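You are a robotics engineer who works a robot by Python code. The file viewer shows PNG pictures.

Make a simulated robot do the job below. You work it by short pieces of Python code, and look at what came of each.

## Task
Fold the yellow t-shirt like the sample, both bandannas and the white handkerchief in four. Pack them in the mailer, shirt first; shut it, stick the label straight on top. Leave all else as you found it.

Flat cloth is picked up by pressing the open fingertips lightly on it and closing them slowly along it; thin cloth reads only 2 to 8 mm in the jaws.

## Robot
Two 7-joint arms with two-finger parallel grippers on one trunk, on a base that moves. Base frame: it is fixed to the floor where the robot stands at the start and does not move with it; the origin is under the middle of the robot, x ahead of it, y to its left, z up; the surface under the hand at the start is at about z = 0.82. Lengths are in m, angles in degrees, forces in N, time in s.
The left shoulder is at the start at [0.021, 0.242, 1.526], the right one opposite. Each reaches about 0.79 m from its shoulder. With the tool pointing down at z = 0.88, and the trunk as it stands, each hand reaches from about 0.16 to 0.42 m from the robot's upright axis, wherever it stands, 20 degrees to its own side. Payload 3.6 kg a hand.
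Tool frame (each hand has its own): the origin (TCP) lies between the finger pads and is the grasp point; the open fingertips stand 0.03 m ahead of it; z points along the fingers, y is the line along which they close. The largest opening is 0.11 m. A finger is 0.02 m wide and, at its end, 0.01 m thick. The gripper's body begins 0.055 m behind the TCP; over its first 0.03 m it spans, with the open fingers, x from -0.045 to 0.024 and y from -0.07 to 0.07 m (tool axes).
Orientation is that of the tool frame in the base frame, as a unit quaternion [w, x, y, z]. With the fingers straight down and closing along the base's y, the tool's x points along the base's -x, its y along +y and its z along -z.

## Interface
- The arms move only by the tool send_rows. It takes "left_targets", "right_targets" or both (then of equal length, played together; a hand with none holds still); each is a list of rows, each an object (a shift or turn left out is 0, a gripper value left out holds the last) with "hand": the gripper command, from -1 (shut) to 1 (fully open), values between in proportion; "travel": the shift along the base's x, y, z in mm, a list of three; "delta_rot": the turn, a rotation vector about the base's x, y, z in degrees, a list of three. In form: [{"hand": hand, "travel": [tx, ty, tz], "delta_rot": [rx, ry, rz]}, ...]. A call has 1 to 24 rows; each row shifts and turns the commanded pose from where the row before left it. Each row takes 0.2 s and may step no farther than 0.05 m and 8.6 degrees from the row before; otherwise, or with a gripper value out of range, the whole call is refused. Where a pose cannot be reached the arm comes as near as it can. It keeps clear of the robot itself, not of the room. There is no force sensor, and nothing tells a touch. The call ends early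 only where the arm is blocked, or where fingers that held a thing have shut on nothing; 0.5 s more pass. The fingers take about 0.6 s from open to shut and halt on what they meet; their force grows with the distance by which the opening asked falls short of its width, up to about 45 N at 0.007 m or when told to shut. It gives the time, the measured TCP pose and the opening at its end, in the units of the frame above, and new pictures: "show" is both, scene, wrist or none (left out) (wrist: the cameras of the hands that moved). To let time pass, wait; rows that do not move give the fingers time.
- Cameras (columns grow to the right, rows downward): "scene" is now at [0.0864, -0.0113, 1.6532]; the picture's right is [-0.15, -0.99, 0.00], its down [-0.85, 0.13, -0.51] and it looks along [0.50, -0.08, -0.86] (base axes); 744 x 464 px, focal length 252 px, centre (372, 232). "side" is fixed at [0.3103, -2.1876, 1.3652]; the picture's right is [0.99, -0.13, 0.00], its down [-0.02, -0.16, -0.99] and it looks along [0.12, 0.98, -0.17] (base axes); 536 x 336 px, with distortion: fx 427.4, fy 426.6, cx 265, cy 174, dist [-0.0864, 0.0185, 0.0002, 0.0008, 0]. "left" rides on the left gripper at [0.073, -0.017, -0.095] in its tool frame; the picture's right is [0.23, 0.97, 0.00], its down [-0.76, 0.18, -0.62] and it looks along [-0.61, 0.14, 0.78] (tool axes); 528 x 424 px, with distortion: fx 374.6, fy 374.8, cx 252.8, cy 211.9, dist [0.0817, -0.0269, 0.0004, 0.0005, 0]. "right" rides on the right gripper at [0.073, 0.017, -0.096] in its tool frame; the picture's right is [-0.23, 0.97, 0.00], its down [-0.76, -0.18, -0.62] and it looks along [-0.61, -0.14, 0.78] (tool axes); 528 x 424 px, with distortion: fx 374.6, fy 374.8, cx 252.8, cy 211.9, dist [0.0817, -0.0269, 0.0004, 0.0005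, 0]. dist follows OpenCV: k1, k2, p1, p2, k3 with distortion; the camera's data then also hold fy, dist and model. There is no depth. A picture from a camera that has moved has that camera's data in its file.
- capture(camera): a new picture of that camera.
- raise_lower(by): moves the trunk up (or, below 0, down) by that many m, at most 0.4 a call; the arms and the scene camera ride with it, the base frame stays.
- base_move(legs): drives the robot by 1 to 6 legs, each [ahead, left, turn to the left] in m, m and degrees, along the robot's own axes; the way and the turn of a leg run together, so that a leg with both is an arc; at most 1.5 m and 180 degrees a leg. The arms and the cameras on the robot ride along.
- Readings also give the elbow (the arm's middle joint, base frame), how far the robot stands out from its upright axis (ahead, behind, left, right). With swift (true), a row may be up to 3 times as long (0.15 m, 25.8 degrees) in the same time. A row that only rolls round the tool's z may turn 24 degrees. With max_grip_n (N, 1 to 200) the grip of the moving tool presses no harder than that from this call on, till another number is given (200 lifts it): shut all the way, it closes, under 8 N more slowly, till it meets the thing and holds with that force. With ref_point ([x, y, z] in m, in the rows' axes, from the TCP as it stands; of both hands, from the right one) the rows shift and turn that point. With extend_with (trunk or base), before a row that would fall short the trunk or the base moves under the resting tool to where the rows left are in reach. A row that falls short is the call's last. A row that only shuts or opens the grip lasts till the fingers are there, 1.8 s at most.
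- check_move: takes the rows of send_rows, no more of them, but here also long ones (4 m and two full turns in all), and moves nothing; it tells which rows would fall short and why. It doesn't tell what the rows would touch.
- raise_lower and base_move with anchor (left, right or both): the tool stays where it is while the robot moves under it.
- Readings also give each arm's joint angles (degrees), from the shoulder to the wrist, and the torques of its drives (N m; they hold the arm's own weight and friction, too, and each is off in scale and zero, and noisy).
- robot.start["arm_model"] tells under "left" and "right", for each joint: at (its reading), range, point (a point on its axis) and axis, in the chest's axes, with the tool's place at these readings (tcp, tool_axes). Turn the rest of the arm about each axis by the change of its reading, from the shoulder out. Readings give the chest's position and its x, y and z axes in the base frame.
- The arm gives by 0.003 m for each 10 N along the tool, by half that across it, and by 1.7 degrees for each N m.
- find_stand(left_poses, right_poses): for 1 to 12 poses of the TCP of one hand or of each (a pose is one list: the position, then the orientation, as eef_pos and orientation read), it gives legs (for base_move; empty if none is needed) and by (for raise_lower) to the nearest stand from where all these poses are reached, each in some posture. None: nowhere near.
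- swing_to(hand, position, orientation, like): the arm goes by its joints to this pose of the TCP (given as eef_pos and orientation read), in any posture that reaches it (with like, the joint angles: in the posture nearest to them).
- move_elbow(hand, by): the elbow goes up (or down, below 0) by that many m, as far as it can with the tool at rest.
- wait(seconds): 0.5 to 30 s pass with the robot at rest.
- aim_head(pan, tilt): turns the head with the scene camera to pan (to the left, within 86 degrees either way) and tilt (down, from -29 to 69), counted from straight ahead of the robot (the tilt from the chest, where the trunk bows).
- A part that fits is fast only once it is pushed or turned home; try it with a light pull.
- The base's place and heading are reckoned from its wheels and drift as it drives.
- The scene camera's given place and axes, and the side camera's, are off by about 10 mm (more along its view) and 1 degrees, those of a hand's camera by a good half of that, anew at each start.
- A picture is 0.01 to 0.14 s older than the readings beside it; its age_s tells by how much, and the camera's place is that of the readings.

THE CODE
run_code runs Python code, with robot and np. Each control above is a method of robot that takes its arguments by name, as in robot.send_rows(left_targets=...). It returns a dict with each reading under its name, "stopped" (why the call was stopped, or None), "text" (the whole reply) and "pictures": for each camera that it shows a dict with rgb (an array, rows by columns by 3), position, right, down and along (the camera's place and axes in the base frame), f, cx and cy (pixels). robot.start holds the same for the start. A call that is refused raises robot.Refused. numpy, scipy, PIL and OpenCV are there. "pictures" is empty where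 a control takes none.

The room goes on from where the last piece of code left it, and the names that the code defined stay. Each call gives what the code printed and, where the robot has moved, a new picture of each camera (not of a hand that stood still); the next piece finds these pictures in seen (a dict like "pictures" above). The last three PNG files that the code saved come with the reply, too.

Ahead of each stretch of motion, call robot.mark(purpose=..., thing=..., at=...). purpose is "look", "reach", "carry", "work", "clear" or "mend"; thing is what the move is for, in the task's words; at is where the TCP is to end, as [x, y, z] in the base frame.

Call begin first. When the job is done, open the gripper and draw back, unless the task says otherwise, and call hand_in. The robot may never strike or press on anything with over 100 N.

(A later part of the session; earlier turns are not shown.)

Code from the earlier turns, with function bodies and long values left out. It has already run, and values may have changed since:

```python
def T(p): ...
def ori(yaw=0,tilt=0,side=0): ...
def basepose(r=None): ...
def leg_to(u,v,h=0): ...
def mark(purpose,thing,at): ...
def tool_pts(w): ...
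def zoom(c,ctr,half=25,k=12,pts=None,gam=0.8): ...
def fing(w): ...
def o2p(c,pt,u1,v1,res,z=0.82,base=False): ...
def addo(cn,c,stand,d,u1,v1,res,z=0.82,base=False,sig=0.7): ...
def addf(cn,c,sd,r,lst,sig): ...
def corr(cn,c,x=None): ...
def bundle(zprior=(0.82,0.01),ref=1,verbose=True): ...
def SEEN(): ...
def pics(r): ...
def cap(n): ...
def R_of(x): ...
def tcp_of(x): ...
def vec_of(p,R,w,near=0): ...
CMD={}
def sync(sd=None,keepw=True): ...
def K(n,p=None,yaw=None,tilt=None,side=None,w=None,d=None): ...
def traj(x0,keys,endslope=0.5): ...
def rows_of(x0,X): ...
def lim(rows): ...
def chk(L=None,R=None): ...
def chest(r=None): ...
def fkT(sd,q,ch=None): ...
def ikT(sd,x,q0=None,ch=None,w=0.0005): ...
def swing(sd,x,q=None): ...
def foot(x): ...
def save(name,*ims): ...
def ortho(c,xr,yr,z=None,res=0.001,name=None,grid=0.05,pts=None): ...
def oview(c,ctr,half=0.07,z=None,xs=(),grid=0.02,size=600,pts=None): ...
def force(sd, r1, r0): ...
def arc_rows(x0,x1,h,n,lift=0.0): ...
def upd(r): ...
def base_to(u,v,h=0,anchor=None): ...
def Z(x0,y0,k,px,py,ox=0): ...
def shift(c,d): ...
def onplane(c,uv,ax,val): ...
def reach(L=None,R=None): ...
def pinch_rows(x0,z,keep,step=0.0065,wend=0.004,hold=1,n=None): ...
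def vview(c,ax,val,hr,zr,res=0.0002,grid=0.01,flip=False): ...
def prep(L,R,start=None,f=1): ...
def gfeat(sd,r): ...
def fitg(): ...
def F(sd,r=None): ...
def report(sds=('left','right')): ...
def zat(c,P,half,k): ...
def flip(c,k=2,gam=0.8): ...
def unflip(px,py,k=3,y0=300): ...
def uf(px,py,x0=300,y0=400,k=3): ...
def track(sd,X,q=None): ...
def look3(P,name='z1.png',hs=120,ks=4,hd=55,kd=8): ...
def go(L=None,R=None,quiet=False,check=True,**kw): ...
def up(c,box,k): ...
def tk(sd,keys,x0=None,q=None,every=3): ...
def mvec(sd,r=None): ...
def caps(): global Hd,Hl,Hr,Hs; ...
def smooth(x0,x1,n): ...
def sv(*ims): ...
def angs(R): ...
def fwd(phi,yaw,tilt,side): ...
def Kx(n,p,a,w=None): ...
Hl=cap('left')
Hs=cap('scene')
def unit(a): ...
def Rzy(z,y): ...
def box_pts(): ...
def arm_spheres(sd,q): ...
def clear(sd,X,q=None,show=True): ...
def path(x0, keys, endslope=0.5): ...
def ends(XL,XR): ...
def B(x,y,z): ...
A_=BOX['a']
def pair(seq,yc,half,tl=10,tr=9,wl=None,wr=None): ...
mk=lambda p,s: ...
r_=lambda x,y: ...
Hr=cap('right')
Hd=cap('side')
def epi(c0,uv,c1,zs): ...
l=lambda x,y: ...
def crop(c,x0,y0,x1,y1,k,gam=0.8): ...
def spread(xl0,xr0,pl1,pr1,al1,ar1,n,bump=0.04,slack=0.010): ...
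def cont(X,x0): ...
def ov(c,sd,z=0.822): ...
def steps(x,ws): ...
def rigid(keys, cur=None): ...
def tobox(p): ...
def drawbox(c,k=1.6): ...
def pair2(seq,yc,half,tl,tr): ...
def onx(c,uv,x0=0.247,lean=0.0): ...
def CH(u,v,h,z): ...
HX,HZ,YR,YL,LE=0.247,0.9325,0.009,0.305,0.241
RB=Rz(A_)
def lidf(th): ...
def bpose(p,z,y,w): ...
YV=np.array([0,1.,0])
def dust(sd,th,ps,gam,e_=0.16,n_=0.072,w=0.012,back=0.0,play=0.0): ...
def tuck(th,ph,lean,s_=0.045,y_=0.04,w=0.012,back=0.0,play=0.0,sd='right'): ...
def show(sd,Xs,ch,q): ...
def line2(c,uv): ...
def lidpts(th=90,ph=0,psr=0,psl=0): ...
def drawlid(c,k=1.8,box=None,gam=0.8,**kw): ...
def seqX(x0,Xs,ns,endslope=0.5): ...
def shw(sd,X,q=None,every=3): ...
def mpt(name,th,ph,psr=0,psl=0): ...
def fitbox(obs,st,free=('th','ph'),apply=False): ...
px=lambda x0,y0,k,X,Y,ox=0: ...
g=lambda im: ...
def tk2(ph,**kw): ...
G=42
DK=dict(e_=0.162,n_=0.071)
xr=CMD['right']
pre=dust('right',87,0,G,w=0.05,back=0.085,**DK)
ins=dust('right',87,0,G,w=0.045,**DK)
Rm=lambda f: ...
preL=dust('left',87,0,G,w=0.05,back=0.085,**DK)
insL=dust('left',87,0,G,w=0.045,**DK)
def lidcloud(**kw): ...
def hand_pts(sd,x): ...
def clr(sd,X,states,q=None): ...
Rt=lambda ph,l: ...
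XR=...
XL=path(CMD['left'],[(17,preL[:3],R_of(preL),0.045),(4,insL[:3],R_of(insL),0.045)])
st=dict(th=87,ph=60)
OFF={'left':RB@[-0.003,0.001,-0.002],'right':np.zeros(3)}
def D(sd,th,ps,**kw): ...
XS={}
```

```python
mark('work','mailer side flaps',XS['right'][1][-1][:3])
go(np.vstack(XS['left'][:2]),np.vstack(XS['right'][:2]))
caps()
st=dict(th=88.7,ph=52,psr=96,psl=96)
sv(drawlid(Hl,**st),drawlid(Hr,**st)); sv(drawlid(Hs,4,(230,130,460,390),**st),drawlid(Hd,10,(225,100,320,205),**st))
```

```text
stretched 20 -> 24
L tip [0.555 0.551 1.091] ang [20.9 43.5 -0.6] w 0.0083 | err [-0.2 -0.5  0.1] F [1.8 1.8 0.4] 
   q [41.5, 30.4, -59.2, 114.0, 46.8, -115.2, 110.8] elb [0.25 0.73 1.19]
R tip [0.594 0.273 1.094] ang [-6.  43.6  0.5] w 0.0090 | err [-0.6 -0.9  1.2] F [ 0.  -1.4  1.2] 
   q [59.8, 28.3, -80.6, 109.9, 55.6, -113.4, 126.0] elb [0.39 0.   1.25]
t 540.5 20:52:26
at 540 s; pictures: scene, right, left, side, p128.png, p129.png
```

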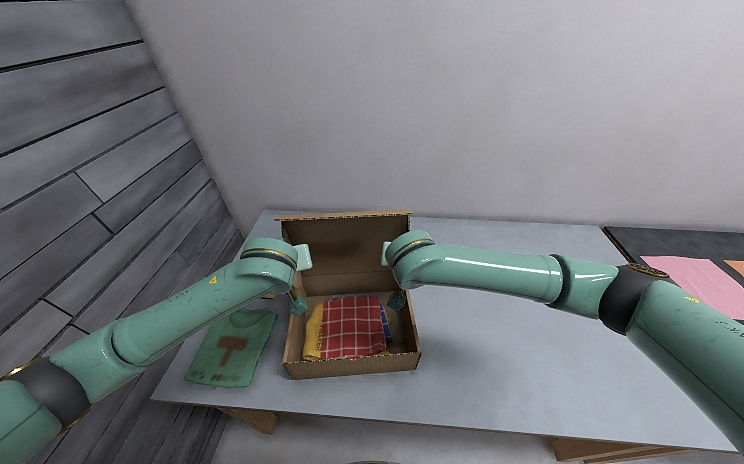

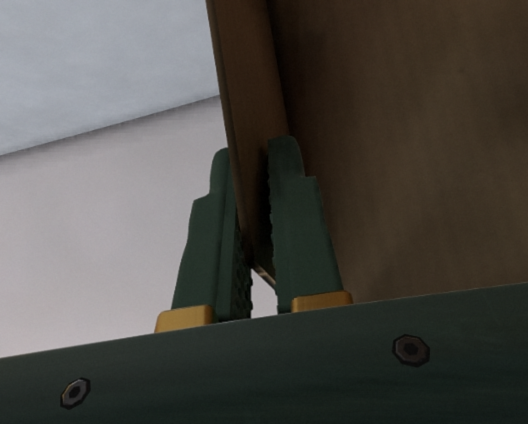

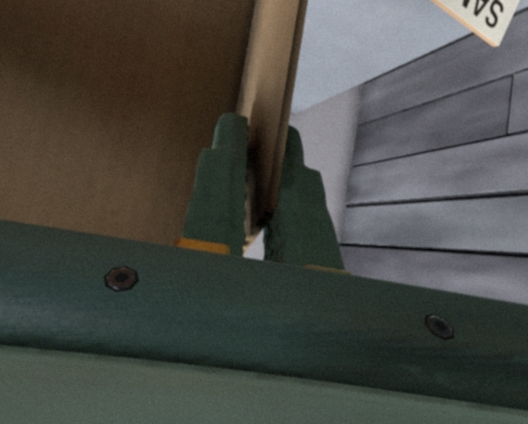

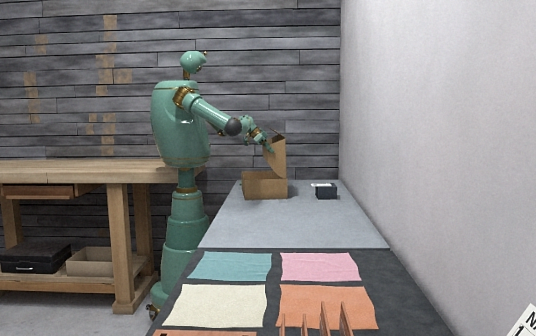

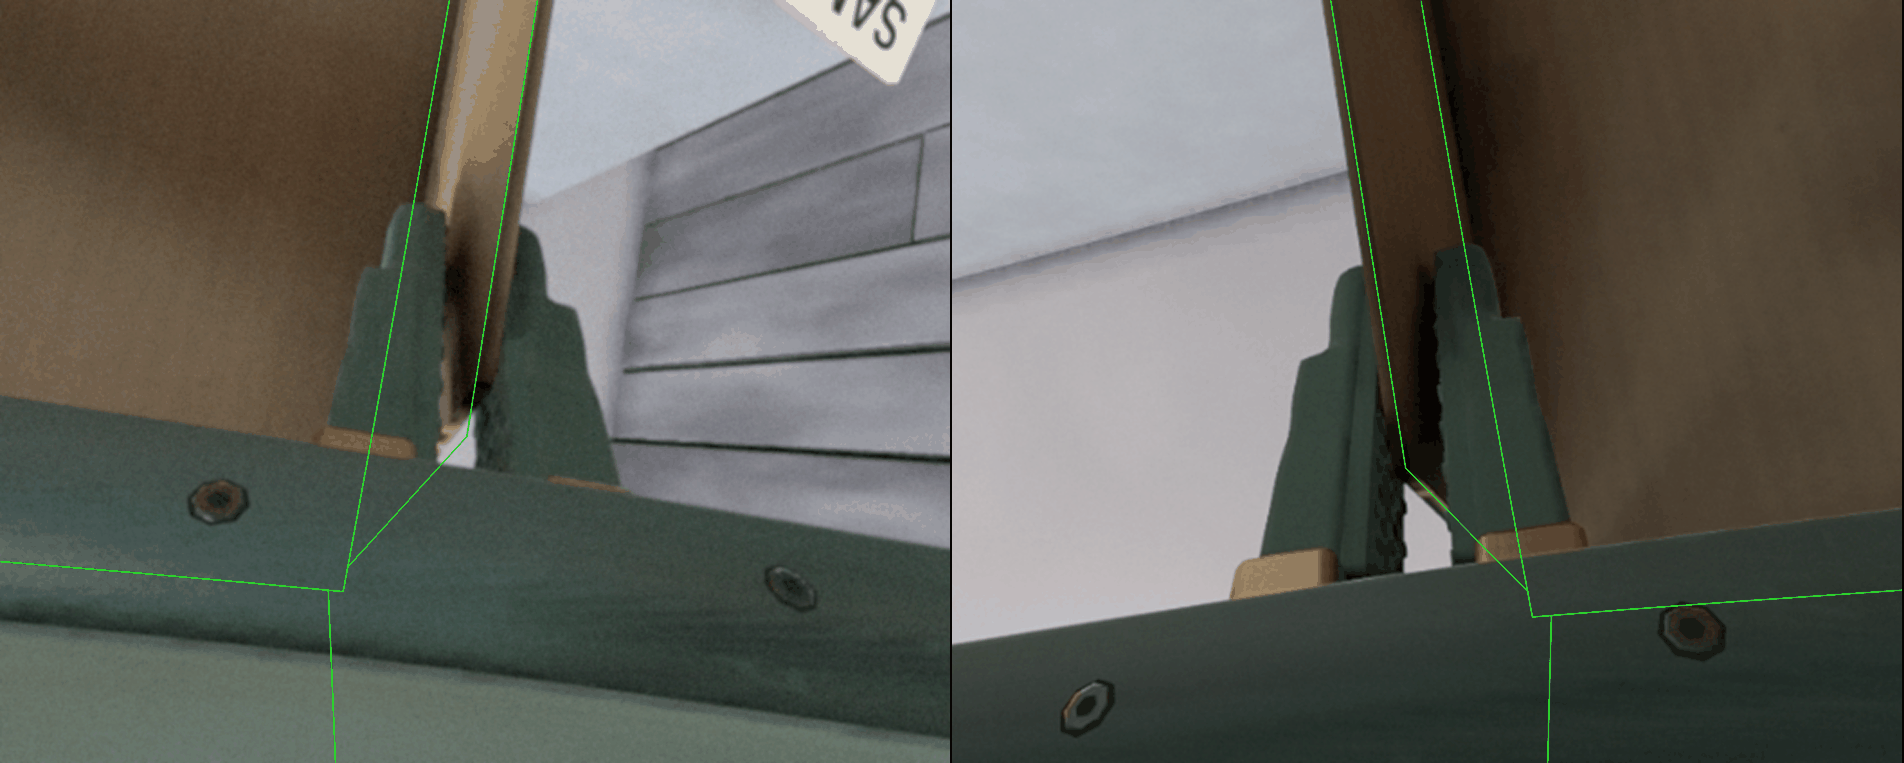

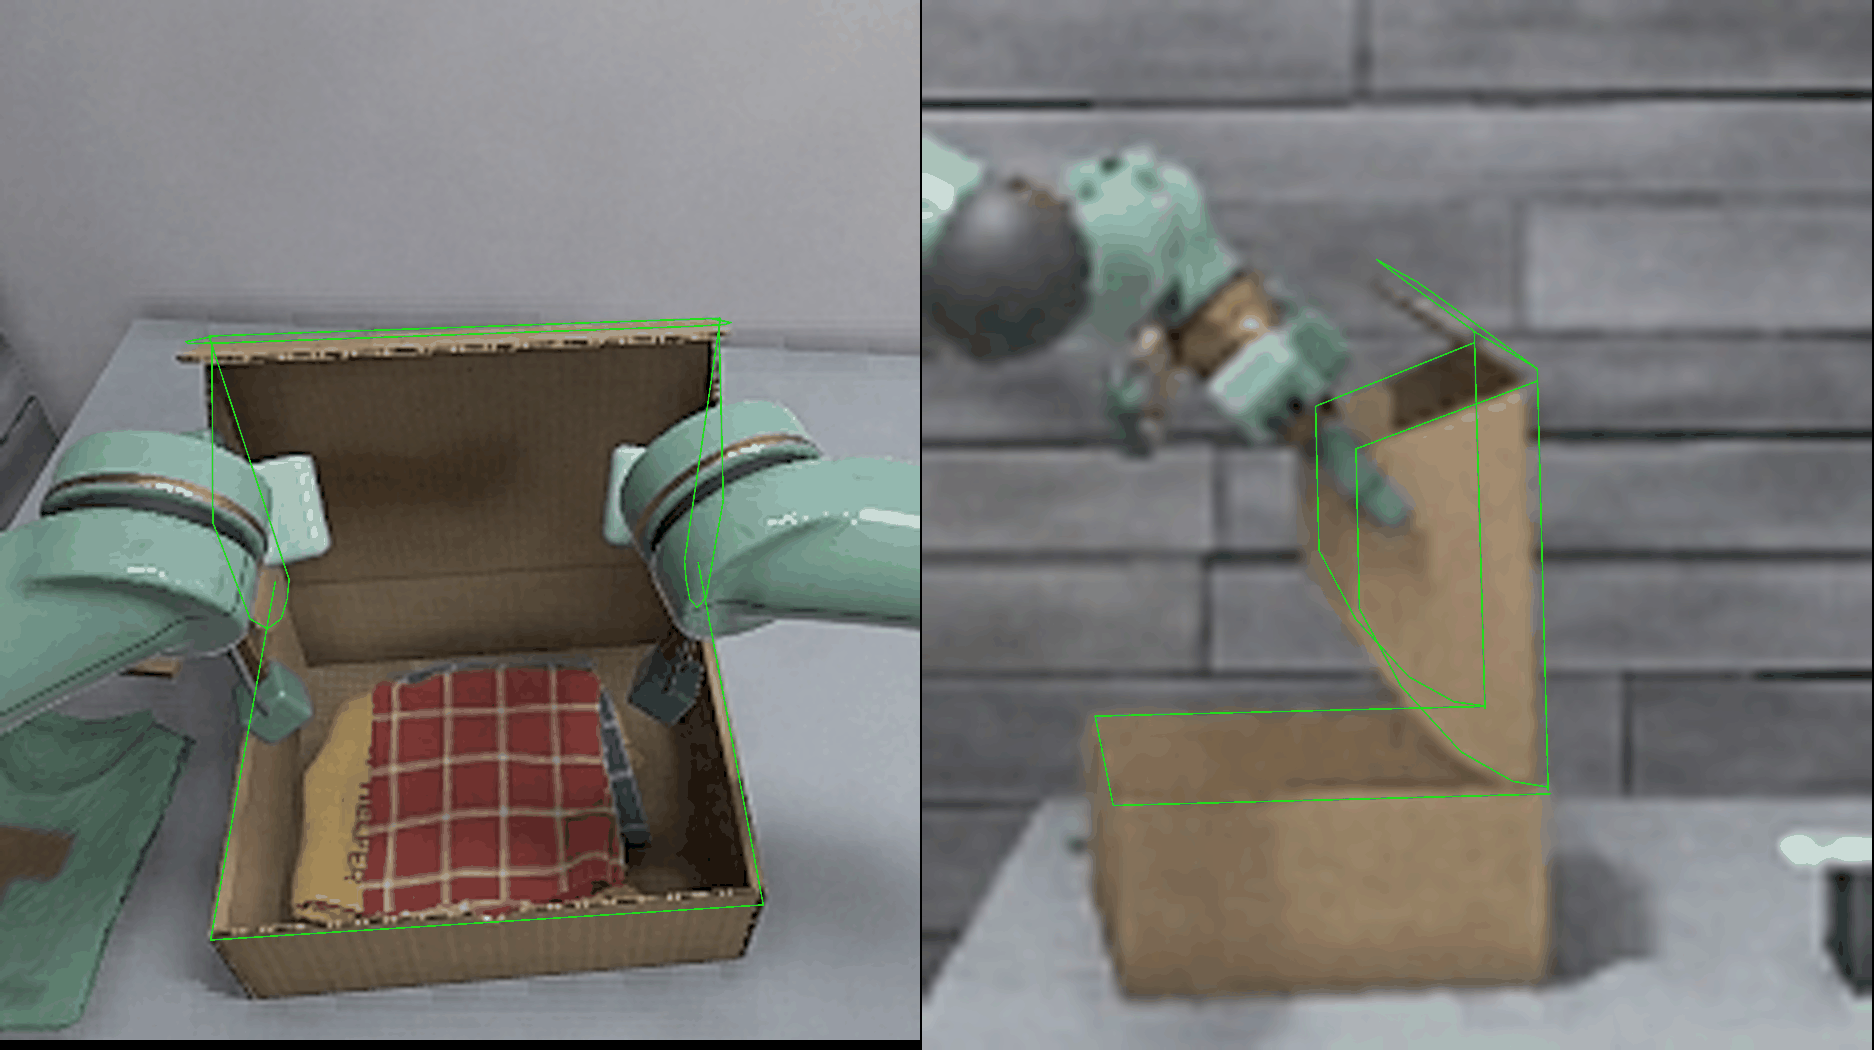

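```python
HX=0.2495
XS2={}
for sd in('left','right'):
    x0=CMD[sd].copy(); ref=D(sd,88.7,96,w=0.0,play=3); d=x0[:3]-ref[:3]
    ths=88.7+(50-88.7)*np.array([0,0,0.06,0.17,0.31,0.46,0.61,0.75,0.87,0.95,1.0])
    X=np.array([D(sd,th,96,w=0.0,play=3) for th in ths]); X[:,:3]+=d
    XS2[sd]=cont(X,x0)
mark('work','mailer lid',XS2['right'][-1][:3])
go(XS2['left'],XS2['right'],max_grip_n=15)
caps()
st=dict(th=49,ph=54,psr=96,psl=96)
sv(drawlid(Hl,**st),drawlid(Hr,**st)); sv(drawlid(Hs,4,(230,170,460,430),**st),drawlid(Hd,10,(215,100,310,205),**st))
```

```text
L tip [0.472 0.538 1.011] ang [ 49.1  80.6 -36.4] w 0.0029 | err [-0.2 -2.9  1.7] F [ 0.  -3.7  7.3] 
   q [22.8, 35.3, -84.3, 105.3, -29.5, -97.1, 140.6] elb [0.16 0.74 1.15]
R tip [0.51  0.263 1.012] ang [-33.6  80.5  35.1] w 0.0029 | err [-0.8  0.1  0.8] F [0.6 1.9 3. ] 
   q [39.8, 27.6, -104.8, 102.2, -8.9, -115.5, 155.3] elb [ 0.32 -0.    1.17]
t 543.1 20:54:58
at 543 s; pictures: scene, right, left, side, p130.png, p131.png
```

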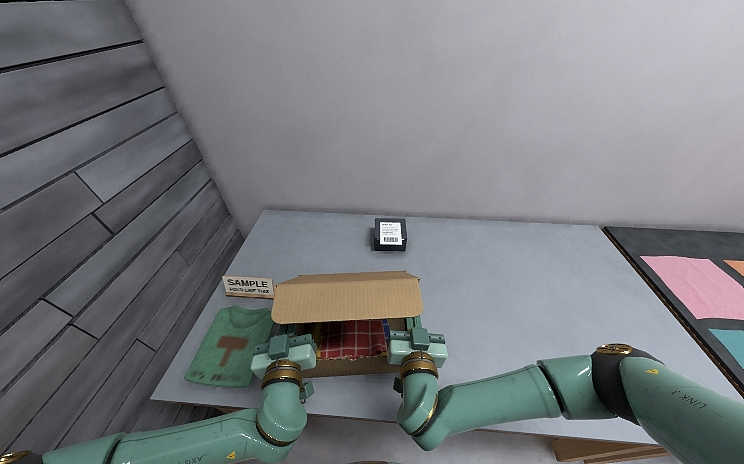

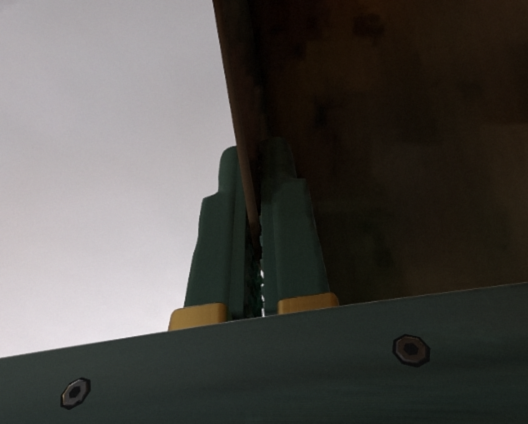

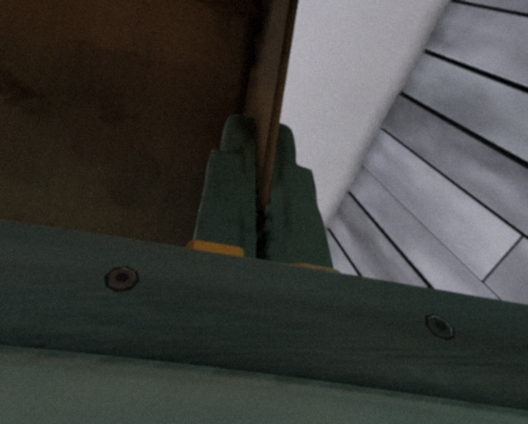

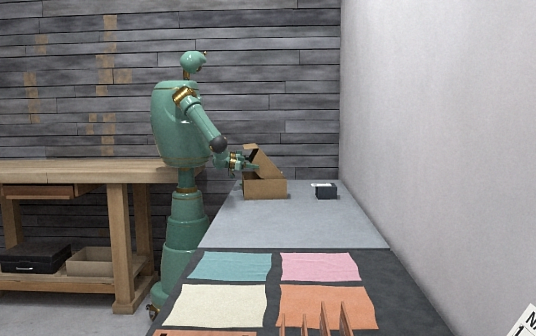

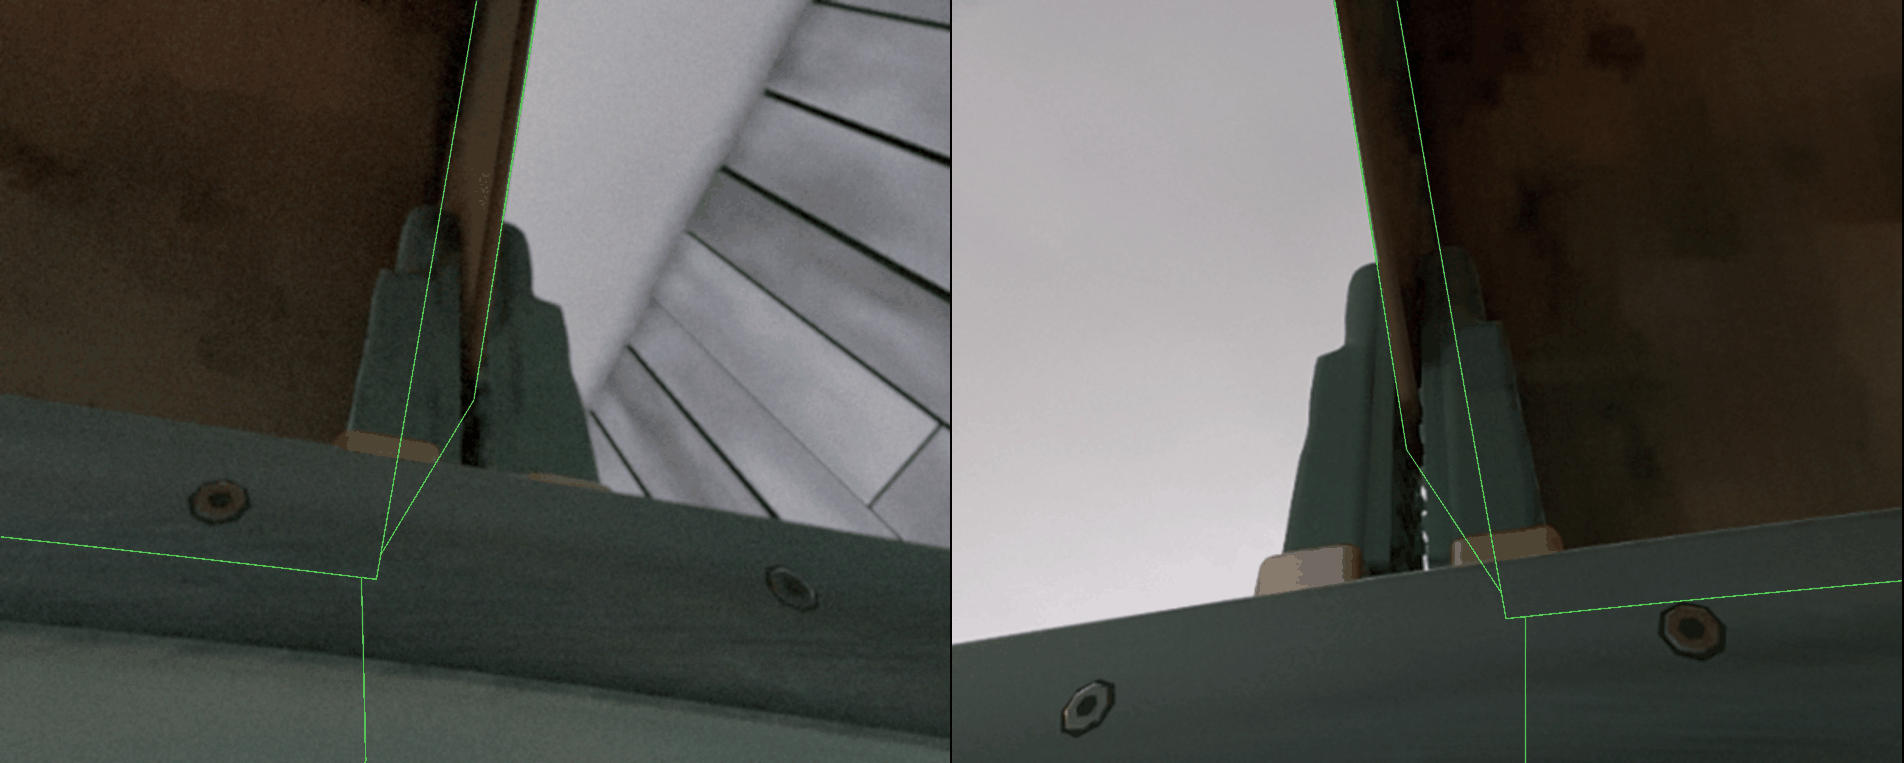

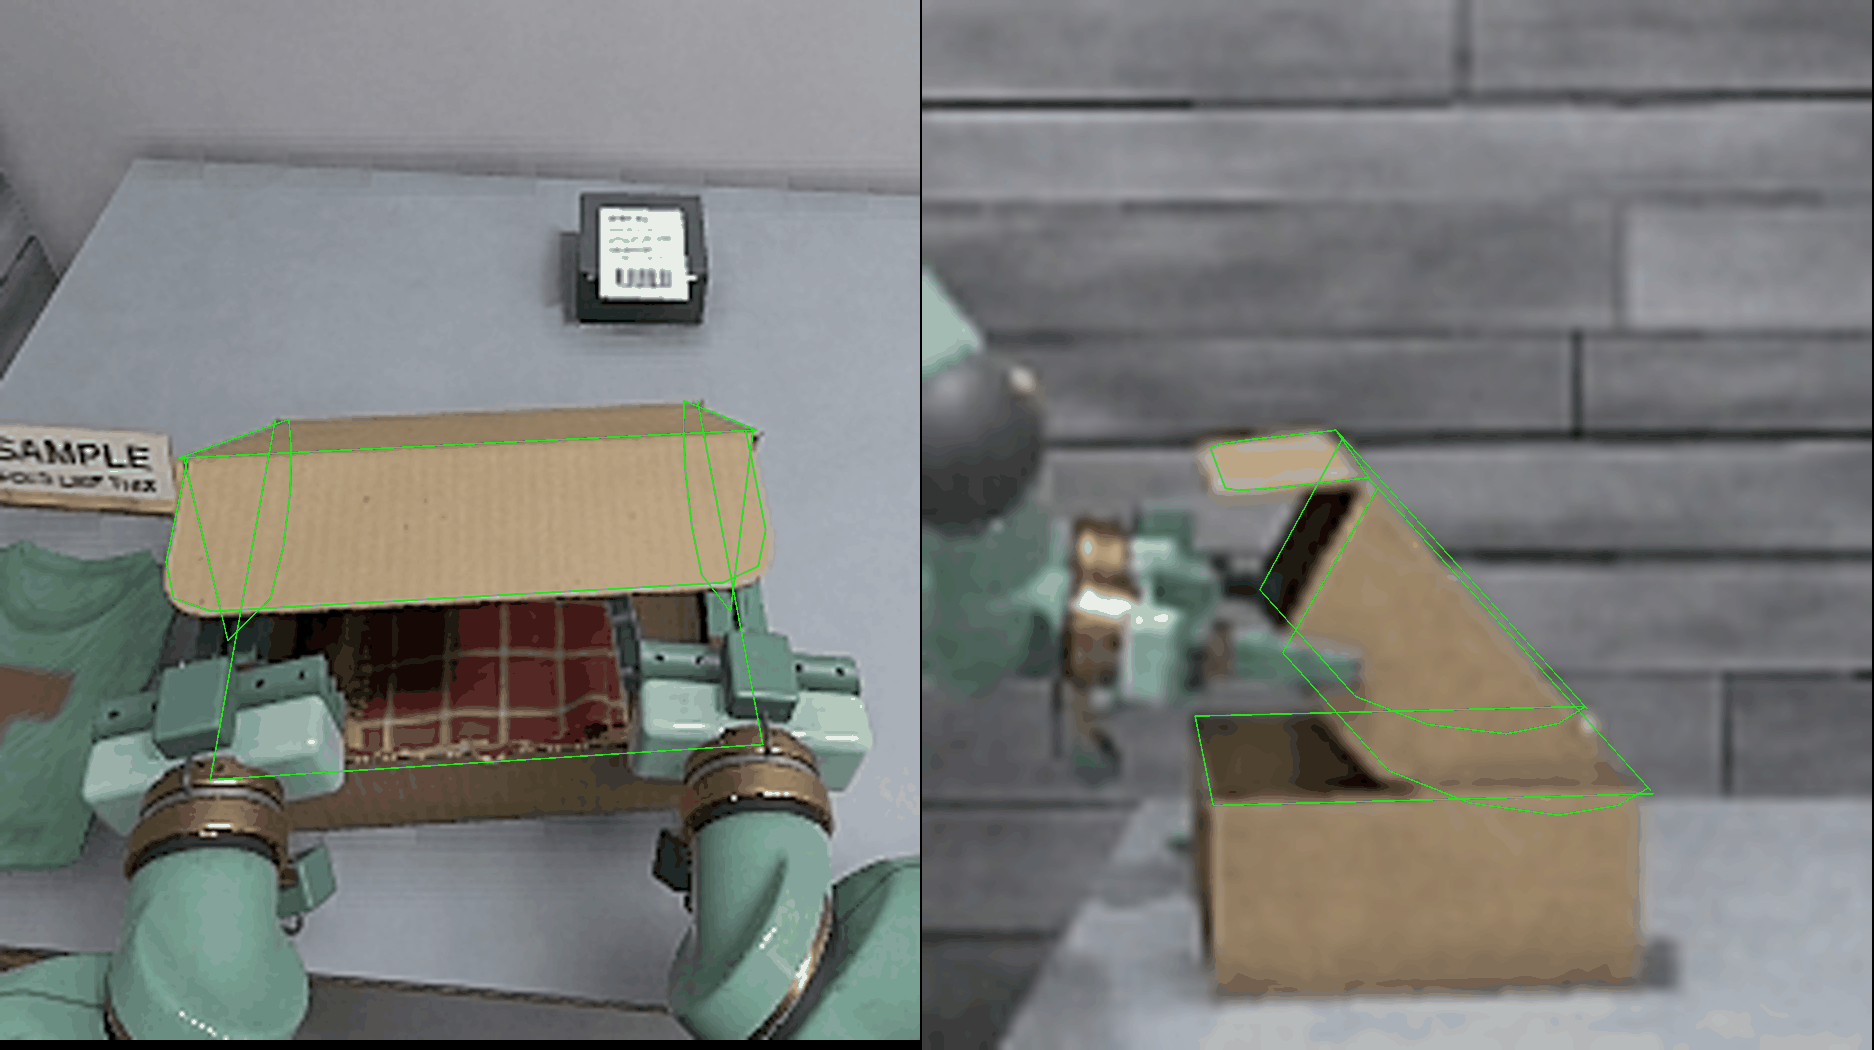

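```python
sv(crop(Hd,236,138,294,204,14,0.6))
def vg(th,ph,s=0.045,y=0.11,lean=25,back=0.0,w=None,pitch_ph=None):
    e,n=lidf(th); Fp=np.array([HX,y,HZ])+0.244*e-0.0015*n
    f=lambda a: e*np.cos(np.radians(a))+n*np.sin(np.radians(a))
    p0=ph if pitch_ph is None else pitch_ph
    Cl=Fp-s*e; Cf=Fp+s*f(p0); M=(Cl+Cf)/2; b=unit(M-Fp); ww=np.linalg.norm(Cl-Cf)
    M=M+s*(f(ph)-f(p0))          # front finger rides the flap, hand keeps its bearing
    g=np.radians(lean); z=b*np.cos(g)+YV*np.sin(g); x=-YV*np.cos(g)+b*np.sin(g)
    return bpose(M-0.008*np.sin(g)*b-back*z,z,np.cross(z,x),ww if w is None else w)
for a in[(49,56),(49,85),(49,114),(30,114),(14,114)]:
    x=vg(*a,pitch_ph=114); print(a,np.round(tobox(x),3),np.round(x[3:],3))
xr=CMD['right']; v0=vg(49,56,pitch_ph=114,back=0.022)
Ro=lambda *a: ori(a[0]+A_,*a[1:])
XR=path(xr,[(2,xr[:3],None,0.03),(4,B(0.032,0.002,1.028),Ro(14,74,0),0.04),(4,B(0.02,-0.055,1.09),Ro(45,50,0),0.045),(4,B(0.05,-0.005,1.155),Ro(80,30,-5),0.049),(4,v0[:3],R_of(v0),v0[6])])
o=shw('right',XR,every=2); o=clr('right',XR[4:],dict(th=49,ph=55,psr=90,psl=96),q=o[3,:7]); o=clr('right',XR[:5],dict(th=49,ph=55,psr=91,psl=96))
XV=cont(np.array([vg(49,p,pitch_ph=114) for p in(56,70,85,100,114)]),XR[-1]); XW=cont(np.array([vg(t,114) for t in np.linspace(49,14,8)[1:]]),XV[-1])
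o=shw('right',np.vstack([XR,XV,XW])[18:],q=track('right',XR)[-1,:7])
print(reach(None,np.vstack([XR,XV])))
```

```text
(49, 56) [0.07  0.11  1.119] [101.013  24.74   -8.815   0.049]
(49, 85) [0.078 0.11  1.098] [101.013  24.74   -8.815   0.049]
(49, 114) [0.095 0.11  1.084] [101.013  24.74   -8.815   0.049]
(30, 114) [0.055 0.11  1.025] [109.253  22.12  -29.345   0.049]
(14, 114) [0.037 0.11  0.968] [114.942  18.004 -45.817   0.049]
r [0.09  0.017 1.011] [-34.  80.  35.] q [  39.   27. -104.  102.   -8. -116.  155.] err [0. 0.] elb [-0.14 -0.22  1.16] wr [-0.13  0.04  1.04]
r [0.062 0.013 1.016] [-1. 78. 12.] q [  45.   34. -113.  112.  -11. -109.  150.] err [0. 0.] elb [-0.13 -0.26  1.19] wr [-0.15 -0.    1.06]
r [0.032 0.002 1.028] [21. 74. -0.] q [  54.   42. -124.  122.  -16. -101.  145.] err [0. 0.] elb [-0.12 -0.3   1.23] wr [-0.17 -0.05  1.09]
r [ 0.024 -0.03   1.054] [40. 62. -3.] q [  80.   55. -142.  134.  -20.  -71.  132.] err [0. 0.] elb [-0.12 -0.35  1.34] wr [-0.15 -0.12  1.16]
r [ 0.02  -0.055  1.09 ] [52. 50.  0.] q [ 103.   71. -146.  137.    1.  -28.   88.] err [0. 0.] elb [-0.19 -0.39  1.4 ] wr [-0.1  -0.17  1.23]
r [ 0.033 -0.039  1.13 ] [71. 40. -5.] q [ 119.   63. -146.  135.   61.  -25.   30.] err [0. 0.] elb [-0.16 -0.38  1.45] wr [-0.05 -0.16  1.3 ]
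r [ 0.05  -0.005  1.155] [87. 30. -5.] q [ 123.   48. -140.  126.  104.  -32.   -5.] err [0. 0.] elb [-0.11 -0.33  1.49] wr [ 0.01 -0.11  1.34]
r [0.059 0.05  1.148] [94. 27. -7.] q [ 119.   36. -136.  122.  102.  -31.   -1.] err [0. 0.] elb [-0.06 -0.27  1.5 ] wr [ 0.03 -0.05  1.34]
r [0.067 0.101 1.139] [101.  25.  -9.] q [ 116.   25. -132.  116.  103.  -32.   -1.] err [0. 0.] elb [-0.04 -0.22  1.5 ] wr [0.04 0.01 1.34]
right {'finger': (0.018, 0), 'body': (0.052, 0)}
right {'finger': (-0.002, 0), 'body': (0.03, 2), 'cam': (0.031, 0), 'flange': (0.048, 1)}
r [0.078 0.11  1.098] [101.  25.  -9.] q [ 110.   21. -133.  110.   97.  -29.    0.] err [0. 0.] elb [-0.02 -0.2   1.47] wr [0.05 0.02 1.3 ]
r [0.083 0.11  1.07 ] [103.  24. -14.] q [ 101.   24. -128.  111.   77.  -35.   14.] err [0. 0.] elb [-0.02 -0.21  1.43] wr [0.04 0.02 1.26]
r [0.053 0.11  1.022] [110.  22. -30.] q [  81.   30. -120.  119.   38.  -56.   39.] err [0. 0.] elb [-0.03 -0.24  1.33] wr [-0.04  0.02  1.2 ]
r [0.037 0.11  0.968] [115.  18. -46.] q [  63.   29. -120.  115.    9.  -68.   49.] err [0. 0.] elb [-0.06 -0.24  1.25] wr [-0.1   0.02  1.11]
stretched 23 -> 29
every row is in reach
at 543 s; pictures: scene, side, p132.png
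```

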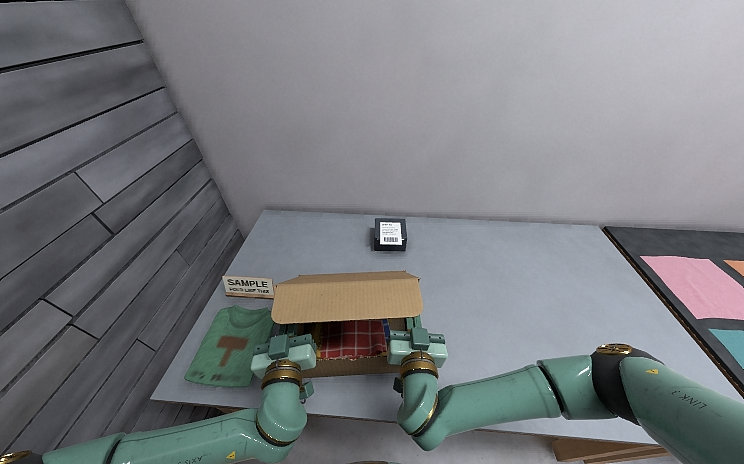

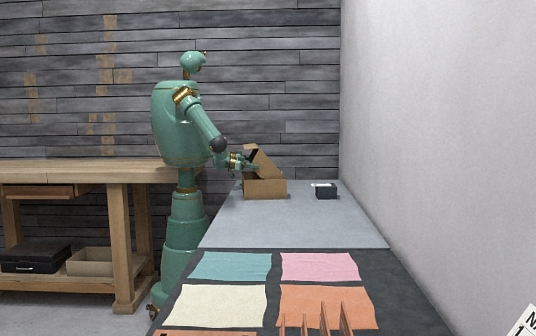

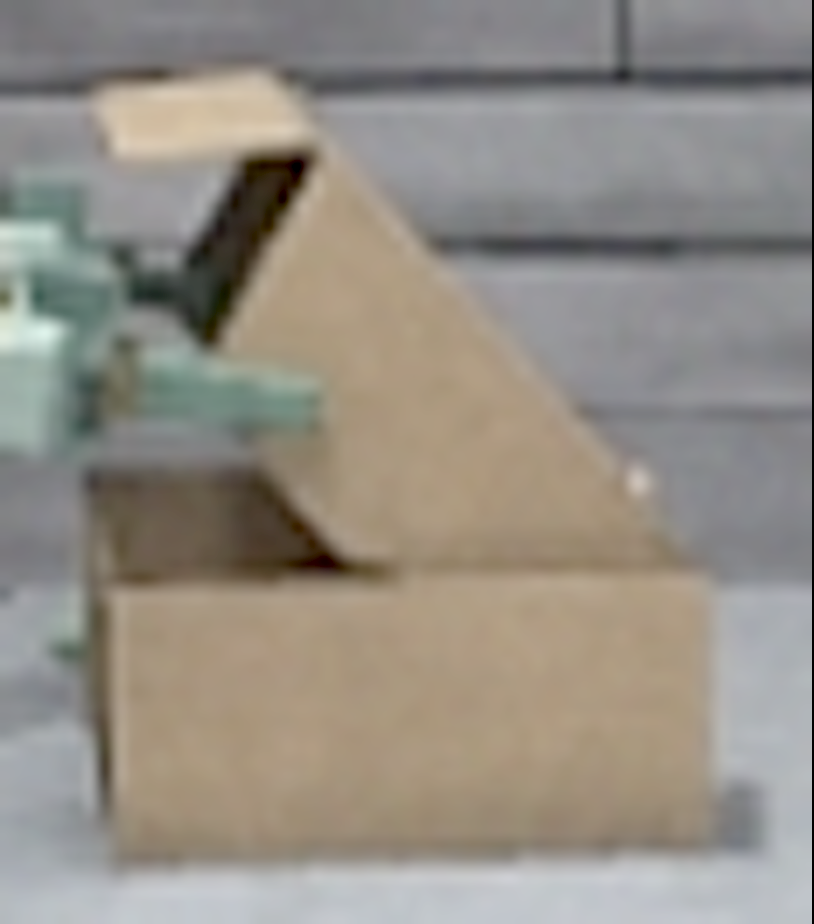

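```python
LN=20
v0=vg(49,56,pitch_ph=114,back=0.022,lean=LN)
XR=path(xr,[(2,xr[:3],None,0.028),(4,B(0.034,0.003,1.024),Ro(8,74,0),0.032),(4,B(0.022,-0.028,1.07),Ro(16,44,0),0.025),(5,B(0.03,-0.01,1.14),Ro(45,20,-8),0.04),(6,v0[:3],R_of(v0),v0[6])])
o=shw('right',XR,every=2); clr('right',XR[5:],dict(th=49,ph=55,psr=90,psl=96),q=o[4,:7]); clr('right',XR[:6],dict(th=49,ph=55,psr=92,psl=96))
XV=cont(np.array([vg(49,p,pitch_ph=114,lean=LN) for p in(56,70,85,100,114)]),XR[-1]); XW=cont(np.array([vg(t,114,lean=LN) for t in np.linspace(49,14,8)[1:]]),XV[-1])
o=shw('right',np.vstack([XV,XW]),q=o[-1,:7])
print(reach(None,np.vstack([XR,XV])))
```

```text
r [0.09  0.017 1.011] [-34.  80.  35.] q [  39.   27. -104.  102.   -8. -116.  155.] err [0. 0.] elb [-0.14 -0.22  1.16] wr [-0.13  0.04  1.04]
r [0.064 0.013 1.015] [-4. 78. 12.] q [  43.   33. -111.  111.   -9. -112.  151.] err [0. 0.] elb [-0.13 -0.25  1.18] wr [-0.15  0.01  1.06]
r [0.034 0.003 1.024] [15. 74. -0.] q [  48.   39. -118.  121.  -11. -108.  146.] err [0. 0.] elb [-0.13 -0.28  1.21] wr [-0.18 -0.03  1.08]
r [ 0.026 -0.015  1.043] [20. 59. -1.] q [  60.   48. -120.  134.    4.  -97.  134.] err [0. 0.] elb [-0.12 -0.32  1.27] wr [-0.16 -0.05  1.16]
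r [ 0.022 -0.028  1.07 ] [23. 44.  0.] q [  75.   54. -119.  142.   28.  -85.  120.] err [0. 0.] elb [-0.12 -0.34  1.33] wr [-0.12 -0.07  1.23]
r [ 0.024 -0.025  1.104] [36. 35. -5.] q [ 68.  57. -95. 143.  56. -87.  91.] err [1.6 0.8] elb [-0.13 -0.35  1.32] wr [-0.09 -0.07  1.28]
r [ 0.028 -0.016  1.135] [47. 25. -8.] q [ 79.  53. -93. 140.  79. -92.  79.] err [0. 0.] elb [-0.1  -0.34  1.35] wr [-0.06 -0.05  1.33]
r [0.034 0.001 1.14 ] [60. 20. -8.] q [ 82.  50. -91. 135.  88. -91.  63.] err [0. 0.] elb [-0.09 -0.32  1.36] wr [-0.04 -0.04  1.34]
r [0.048 0.044 1.139] [76. 20. -8.] q [ 81.  43. -89. 128.  91. -87.  44.] err [0. 0.] elb [-0.07 -0.3   1.35] wr [-0.01 -0.01  1.34]
r [0.062 0.088 1.139] [92. 20. -8.] q [ 80.  36. -87. 119.  96. -84.  24.] err [0. 0.] elb [-0.04 -0.26  1.34] wr [0.02 0.02 1.34]
r [0.067 0.102 1.139] [100.  20.  -9.] q [ 79.  33. -86. 115.  99. -84.  14.] err [0. 0.] elb [-0.04 -0.25  1.34] wr [0.04 0.03 1.34]
right {'finger': (0.016, 0), 'body': (0.052, 1)}
right {'finger': (-0.001, 0), 'body': (0.03, 2), 'cam': (0.031, 0), 'flange': (0.048, 1)}
r [0.078 0.11  1.097] [100.  20.  -9.] q [ 74.  31. -87. 109.  93. -80.  10.] err [0. 0.] elb [-0.04 -0.24  1.31] wr [0.05 0.03 1.3 ]
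r [0.083 0.11  1.069] [102.  19. -14.] q [ 69.  31. -88. 110.  82. -77.  10.] err [0. 0.] elb [-0.05 -0.24  1.29] wr [0.04 0.03 1.27]
r [0.053 0.11  1.021] [107.  18. -30.] q [ 57.  33. -92. 119.  48. -77.  21.] err [0. 0.] elb [-0.08 -0.25  1.24] wr [-0.04  0.03  1.2 ]
r [0.037 0.11  0.967] [111.  14. -45.] q [ 44.  32. -98. 115.  14. -74.  28.] err [0. 0.] elb [-0.12 -0.25  1.19] wr [-0.1   0.03  1.12]
every row is in reach
at 543 s; pictures: scene, side
```

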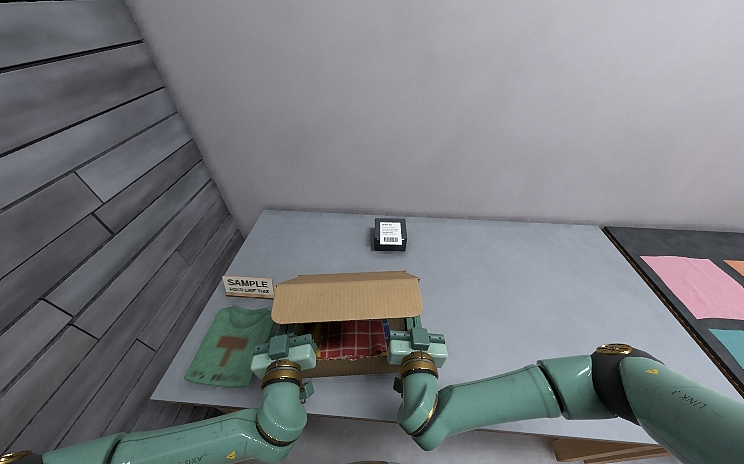

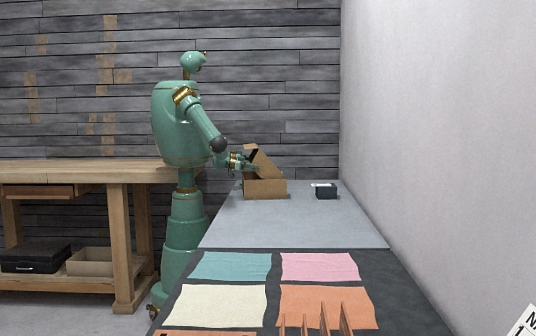

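```python
XR=path(xr,[(2,xr[:3],None,0.028),(4,B(0.034,0.002,1.024),Ro(8,74,0),0.032),(4,B(0.030,-0.036,1.072),Ro(17,44,0),0.025),(5,B(0.042,-0.016,1.142),Ro(46,20,-8),0.04),(6,v0[:3],R_of(v0),v0[6])])
o=track('right',XR); print(o[:,3].max(),o[:,7:].max(0)); clr('right',XR[5:],dict(th=49,ph=55,psr=90,psl=96),q=o[4,:7])
mark('reach','mailer tuck flap',v0[:3])
go(R=XR)
caps(); report(['left'])
st=dict(th=49,ph=55,psr=91,psl=96)
sv(drawlid(Hr,**st),drawlid(Hd,10,(215,100,310,205),**st)); sv(drawlid(Hs,5,(230,200,460,430),**st))
```

```text
142.1649476304014 [0. 0.]
right {'finger': (0.015, 0), 'body': (0.049, 2)}
R tip [0.477 0.343 1.139] ang [100.3  19.8  -8.3] w 0.0500 | err [ 0.  -1.8  0.1] F [-0.4 -0.3  0.8] 
   q [101.1, 30.7, -111.3, 114.9, 101.0, -59.6, 9.4] elb [ 0.43 -0.01  1.43]
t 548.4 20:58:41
L tip [0.472 0.539 1.01 ] ang [ 49.   80.5 -35.9] w 0.0029 | err [-0.5 -1.8  1.2] F [-1.6 -1.1  6.1] 
   q [22.7, 35.4, -84.0, 105.6, -29.2, -97.4, 140.4] elb [0.16 0.74 1.14]
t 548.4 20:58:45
at 548 s; pictures: scene, right, side, p133.png, p134.png
```

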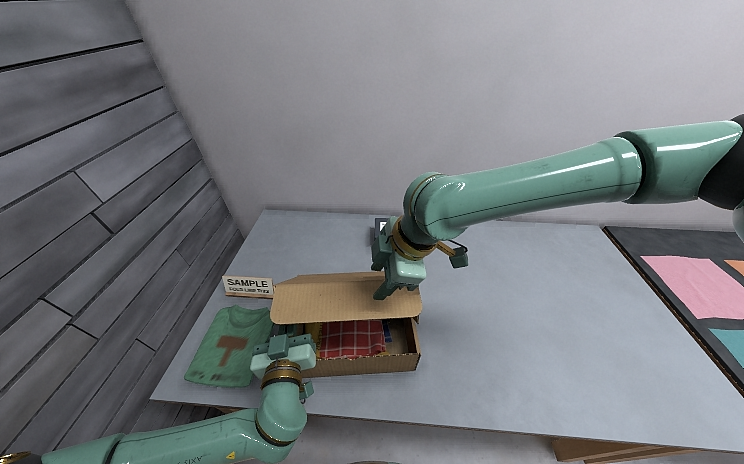

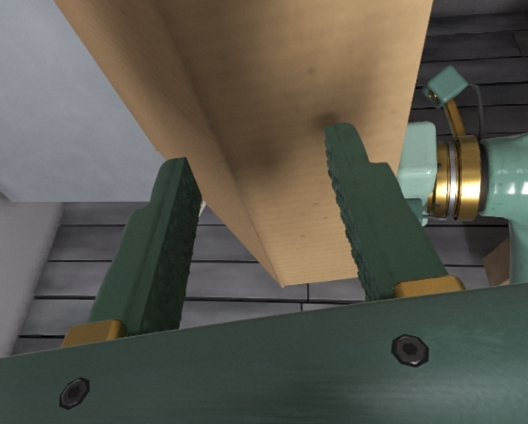

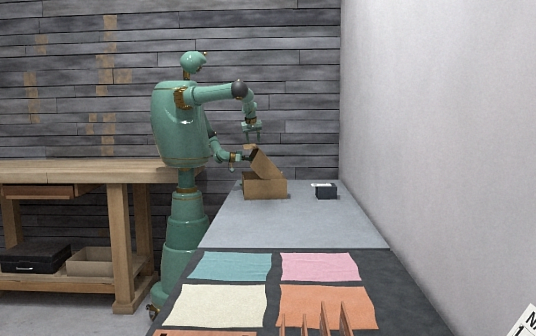

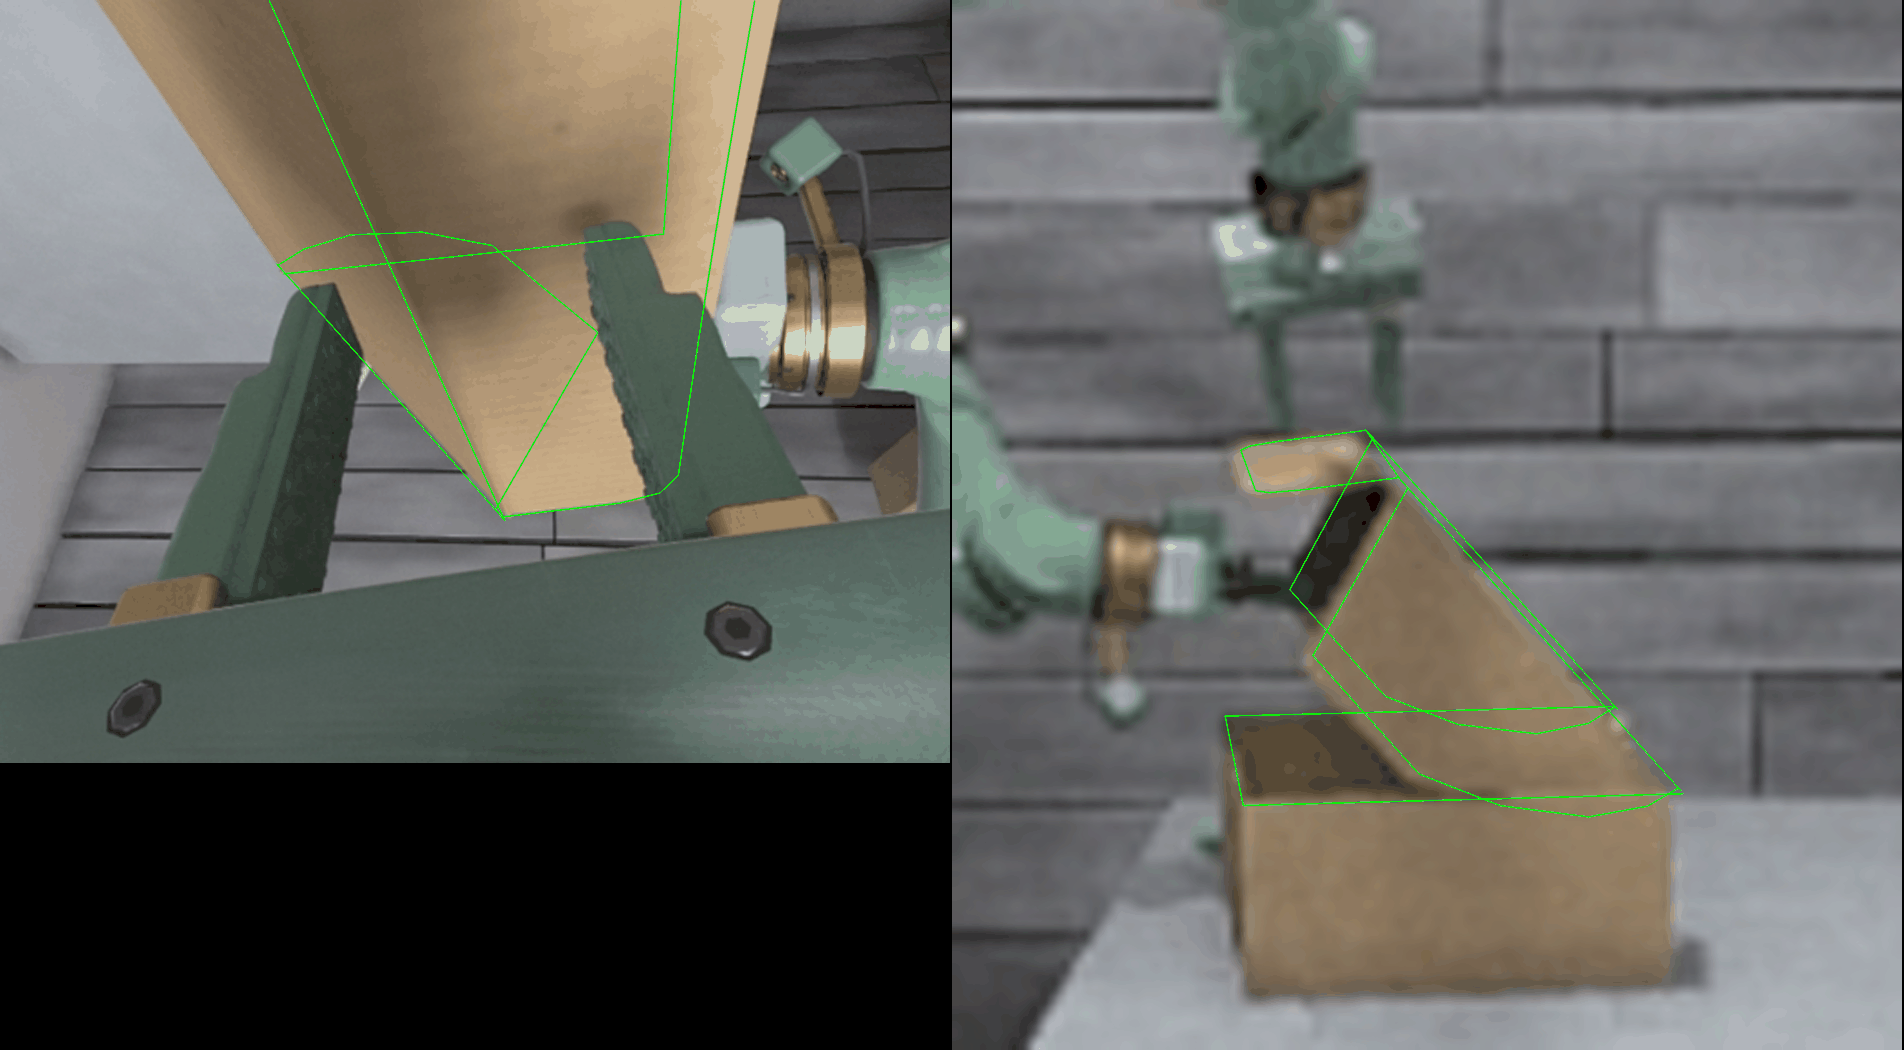

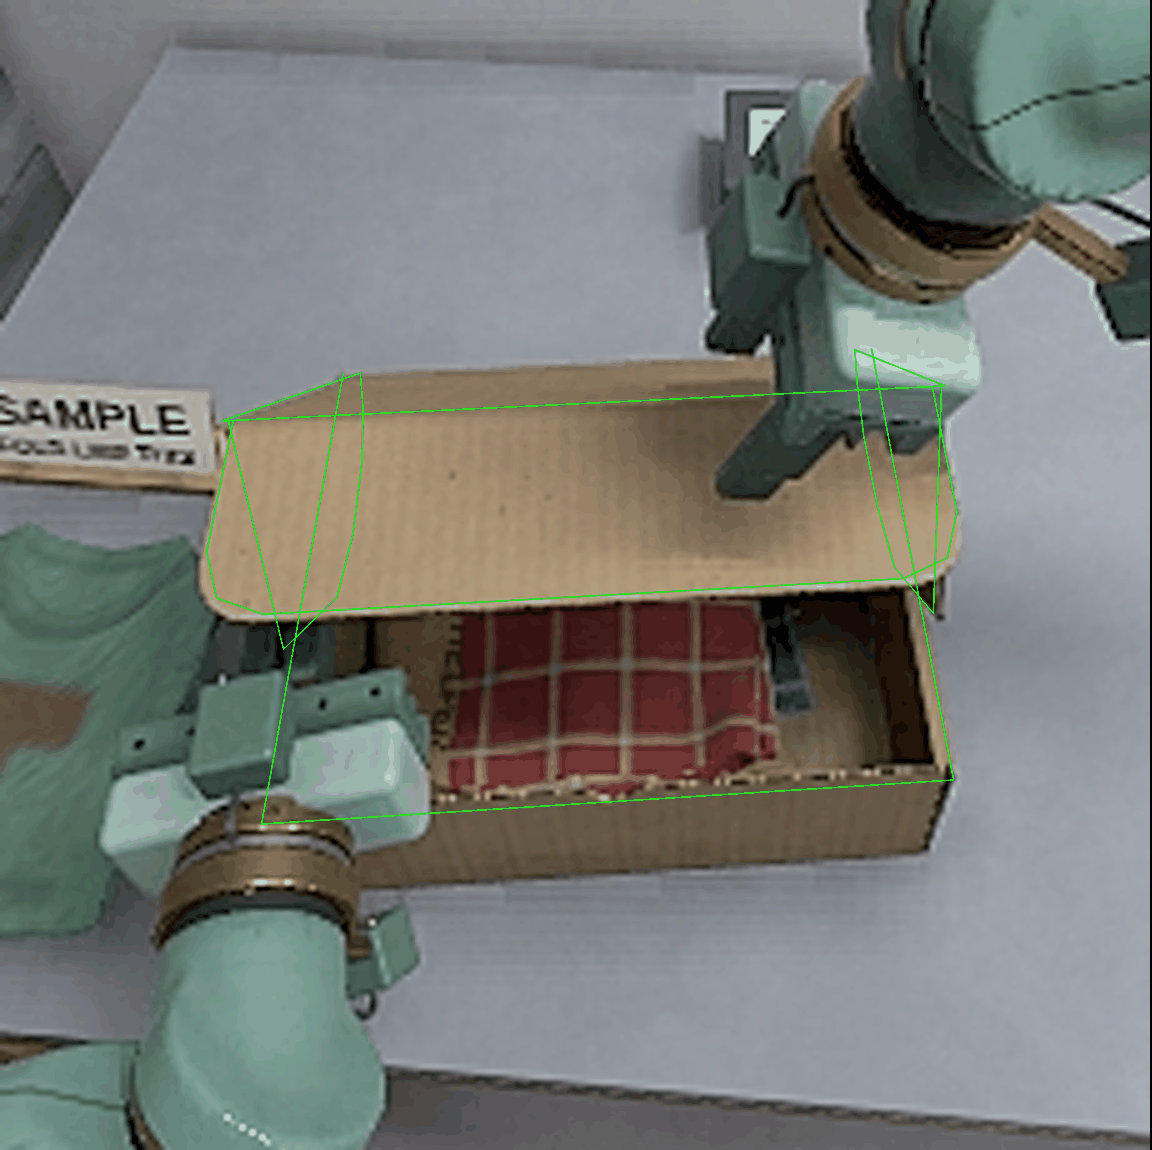

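```python
XV=cont(np.array([vg(49,p,pitch_ph=114,lean=LN) for p in(54,68,82,95,106,113)]),CMD['right'])
mark('work','mailer tuck flap',XV[-1][:3])
go(R=XV)
caps(); report(['left'])
st=dict(th=49,ph=113,psr=91,psl=96)
sv(drawlid(Hr,**st),drawlid(Hd,10,(215,100,310,205),**st)); sv(drawlid(Hs,5,(230,200,460,430),**st))
```

```text
R tip [0.504 0.355 1.087] ang [100.4  20.1  -8.4] w 0.0490 | err [-0.2 -1.2  3.3] F [-2.9 -2.7 11.7] 
   q [94.0, 26.9, -113.0, 105.2, 96.8, -54.7, 3.3] elb [0.43 0.01 1.4 ]
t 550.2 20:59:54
L tip [0.472 0.541 1.008] ang [ 46.5  79.9 -32.7] w 0.0029 | err [ 0.2  0.  -1.6] F [-0.4  2.2 -3.6] 
   q [22.5, 35.1, -83.7, 105.2, -28.2, -97.5, 140.1] elb [0.16 0.74 1.14]
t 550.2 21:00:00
at 550 s; pictures: scene, right, left, side, p135.png, p136.png
```

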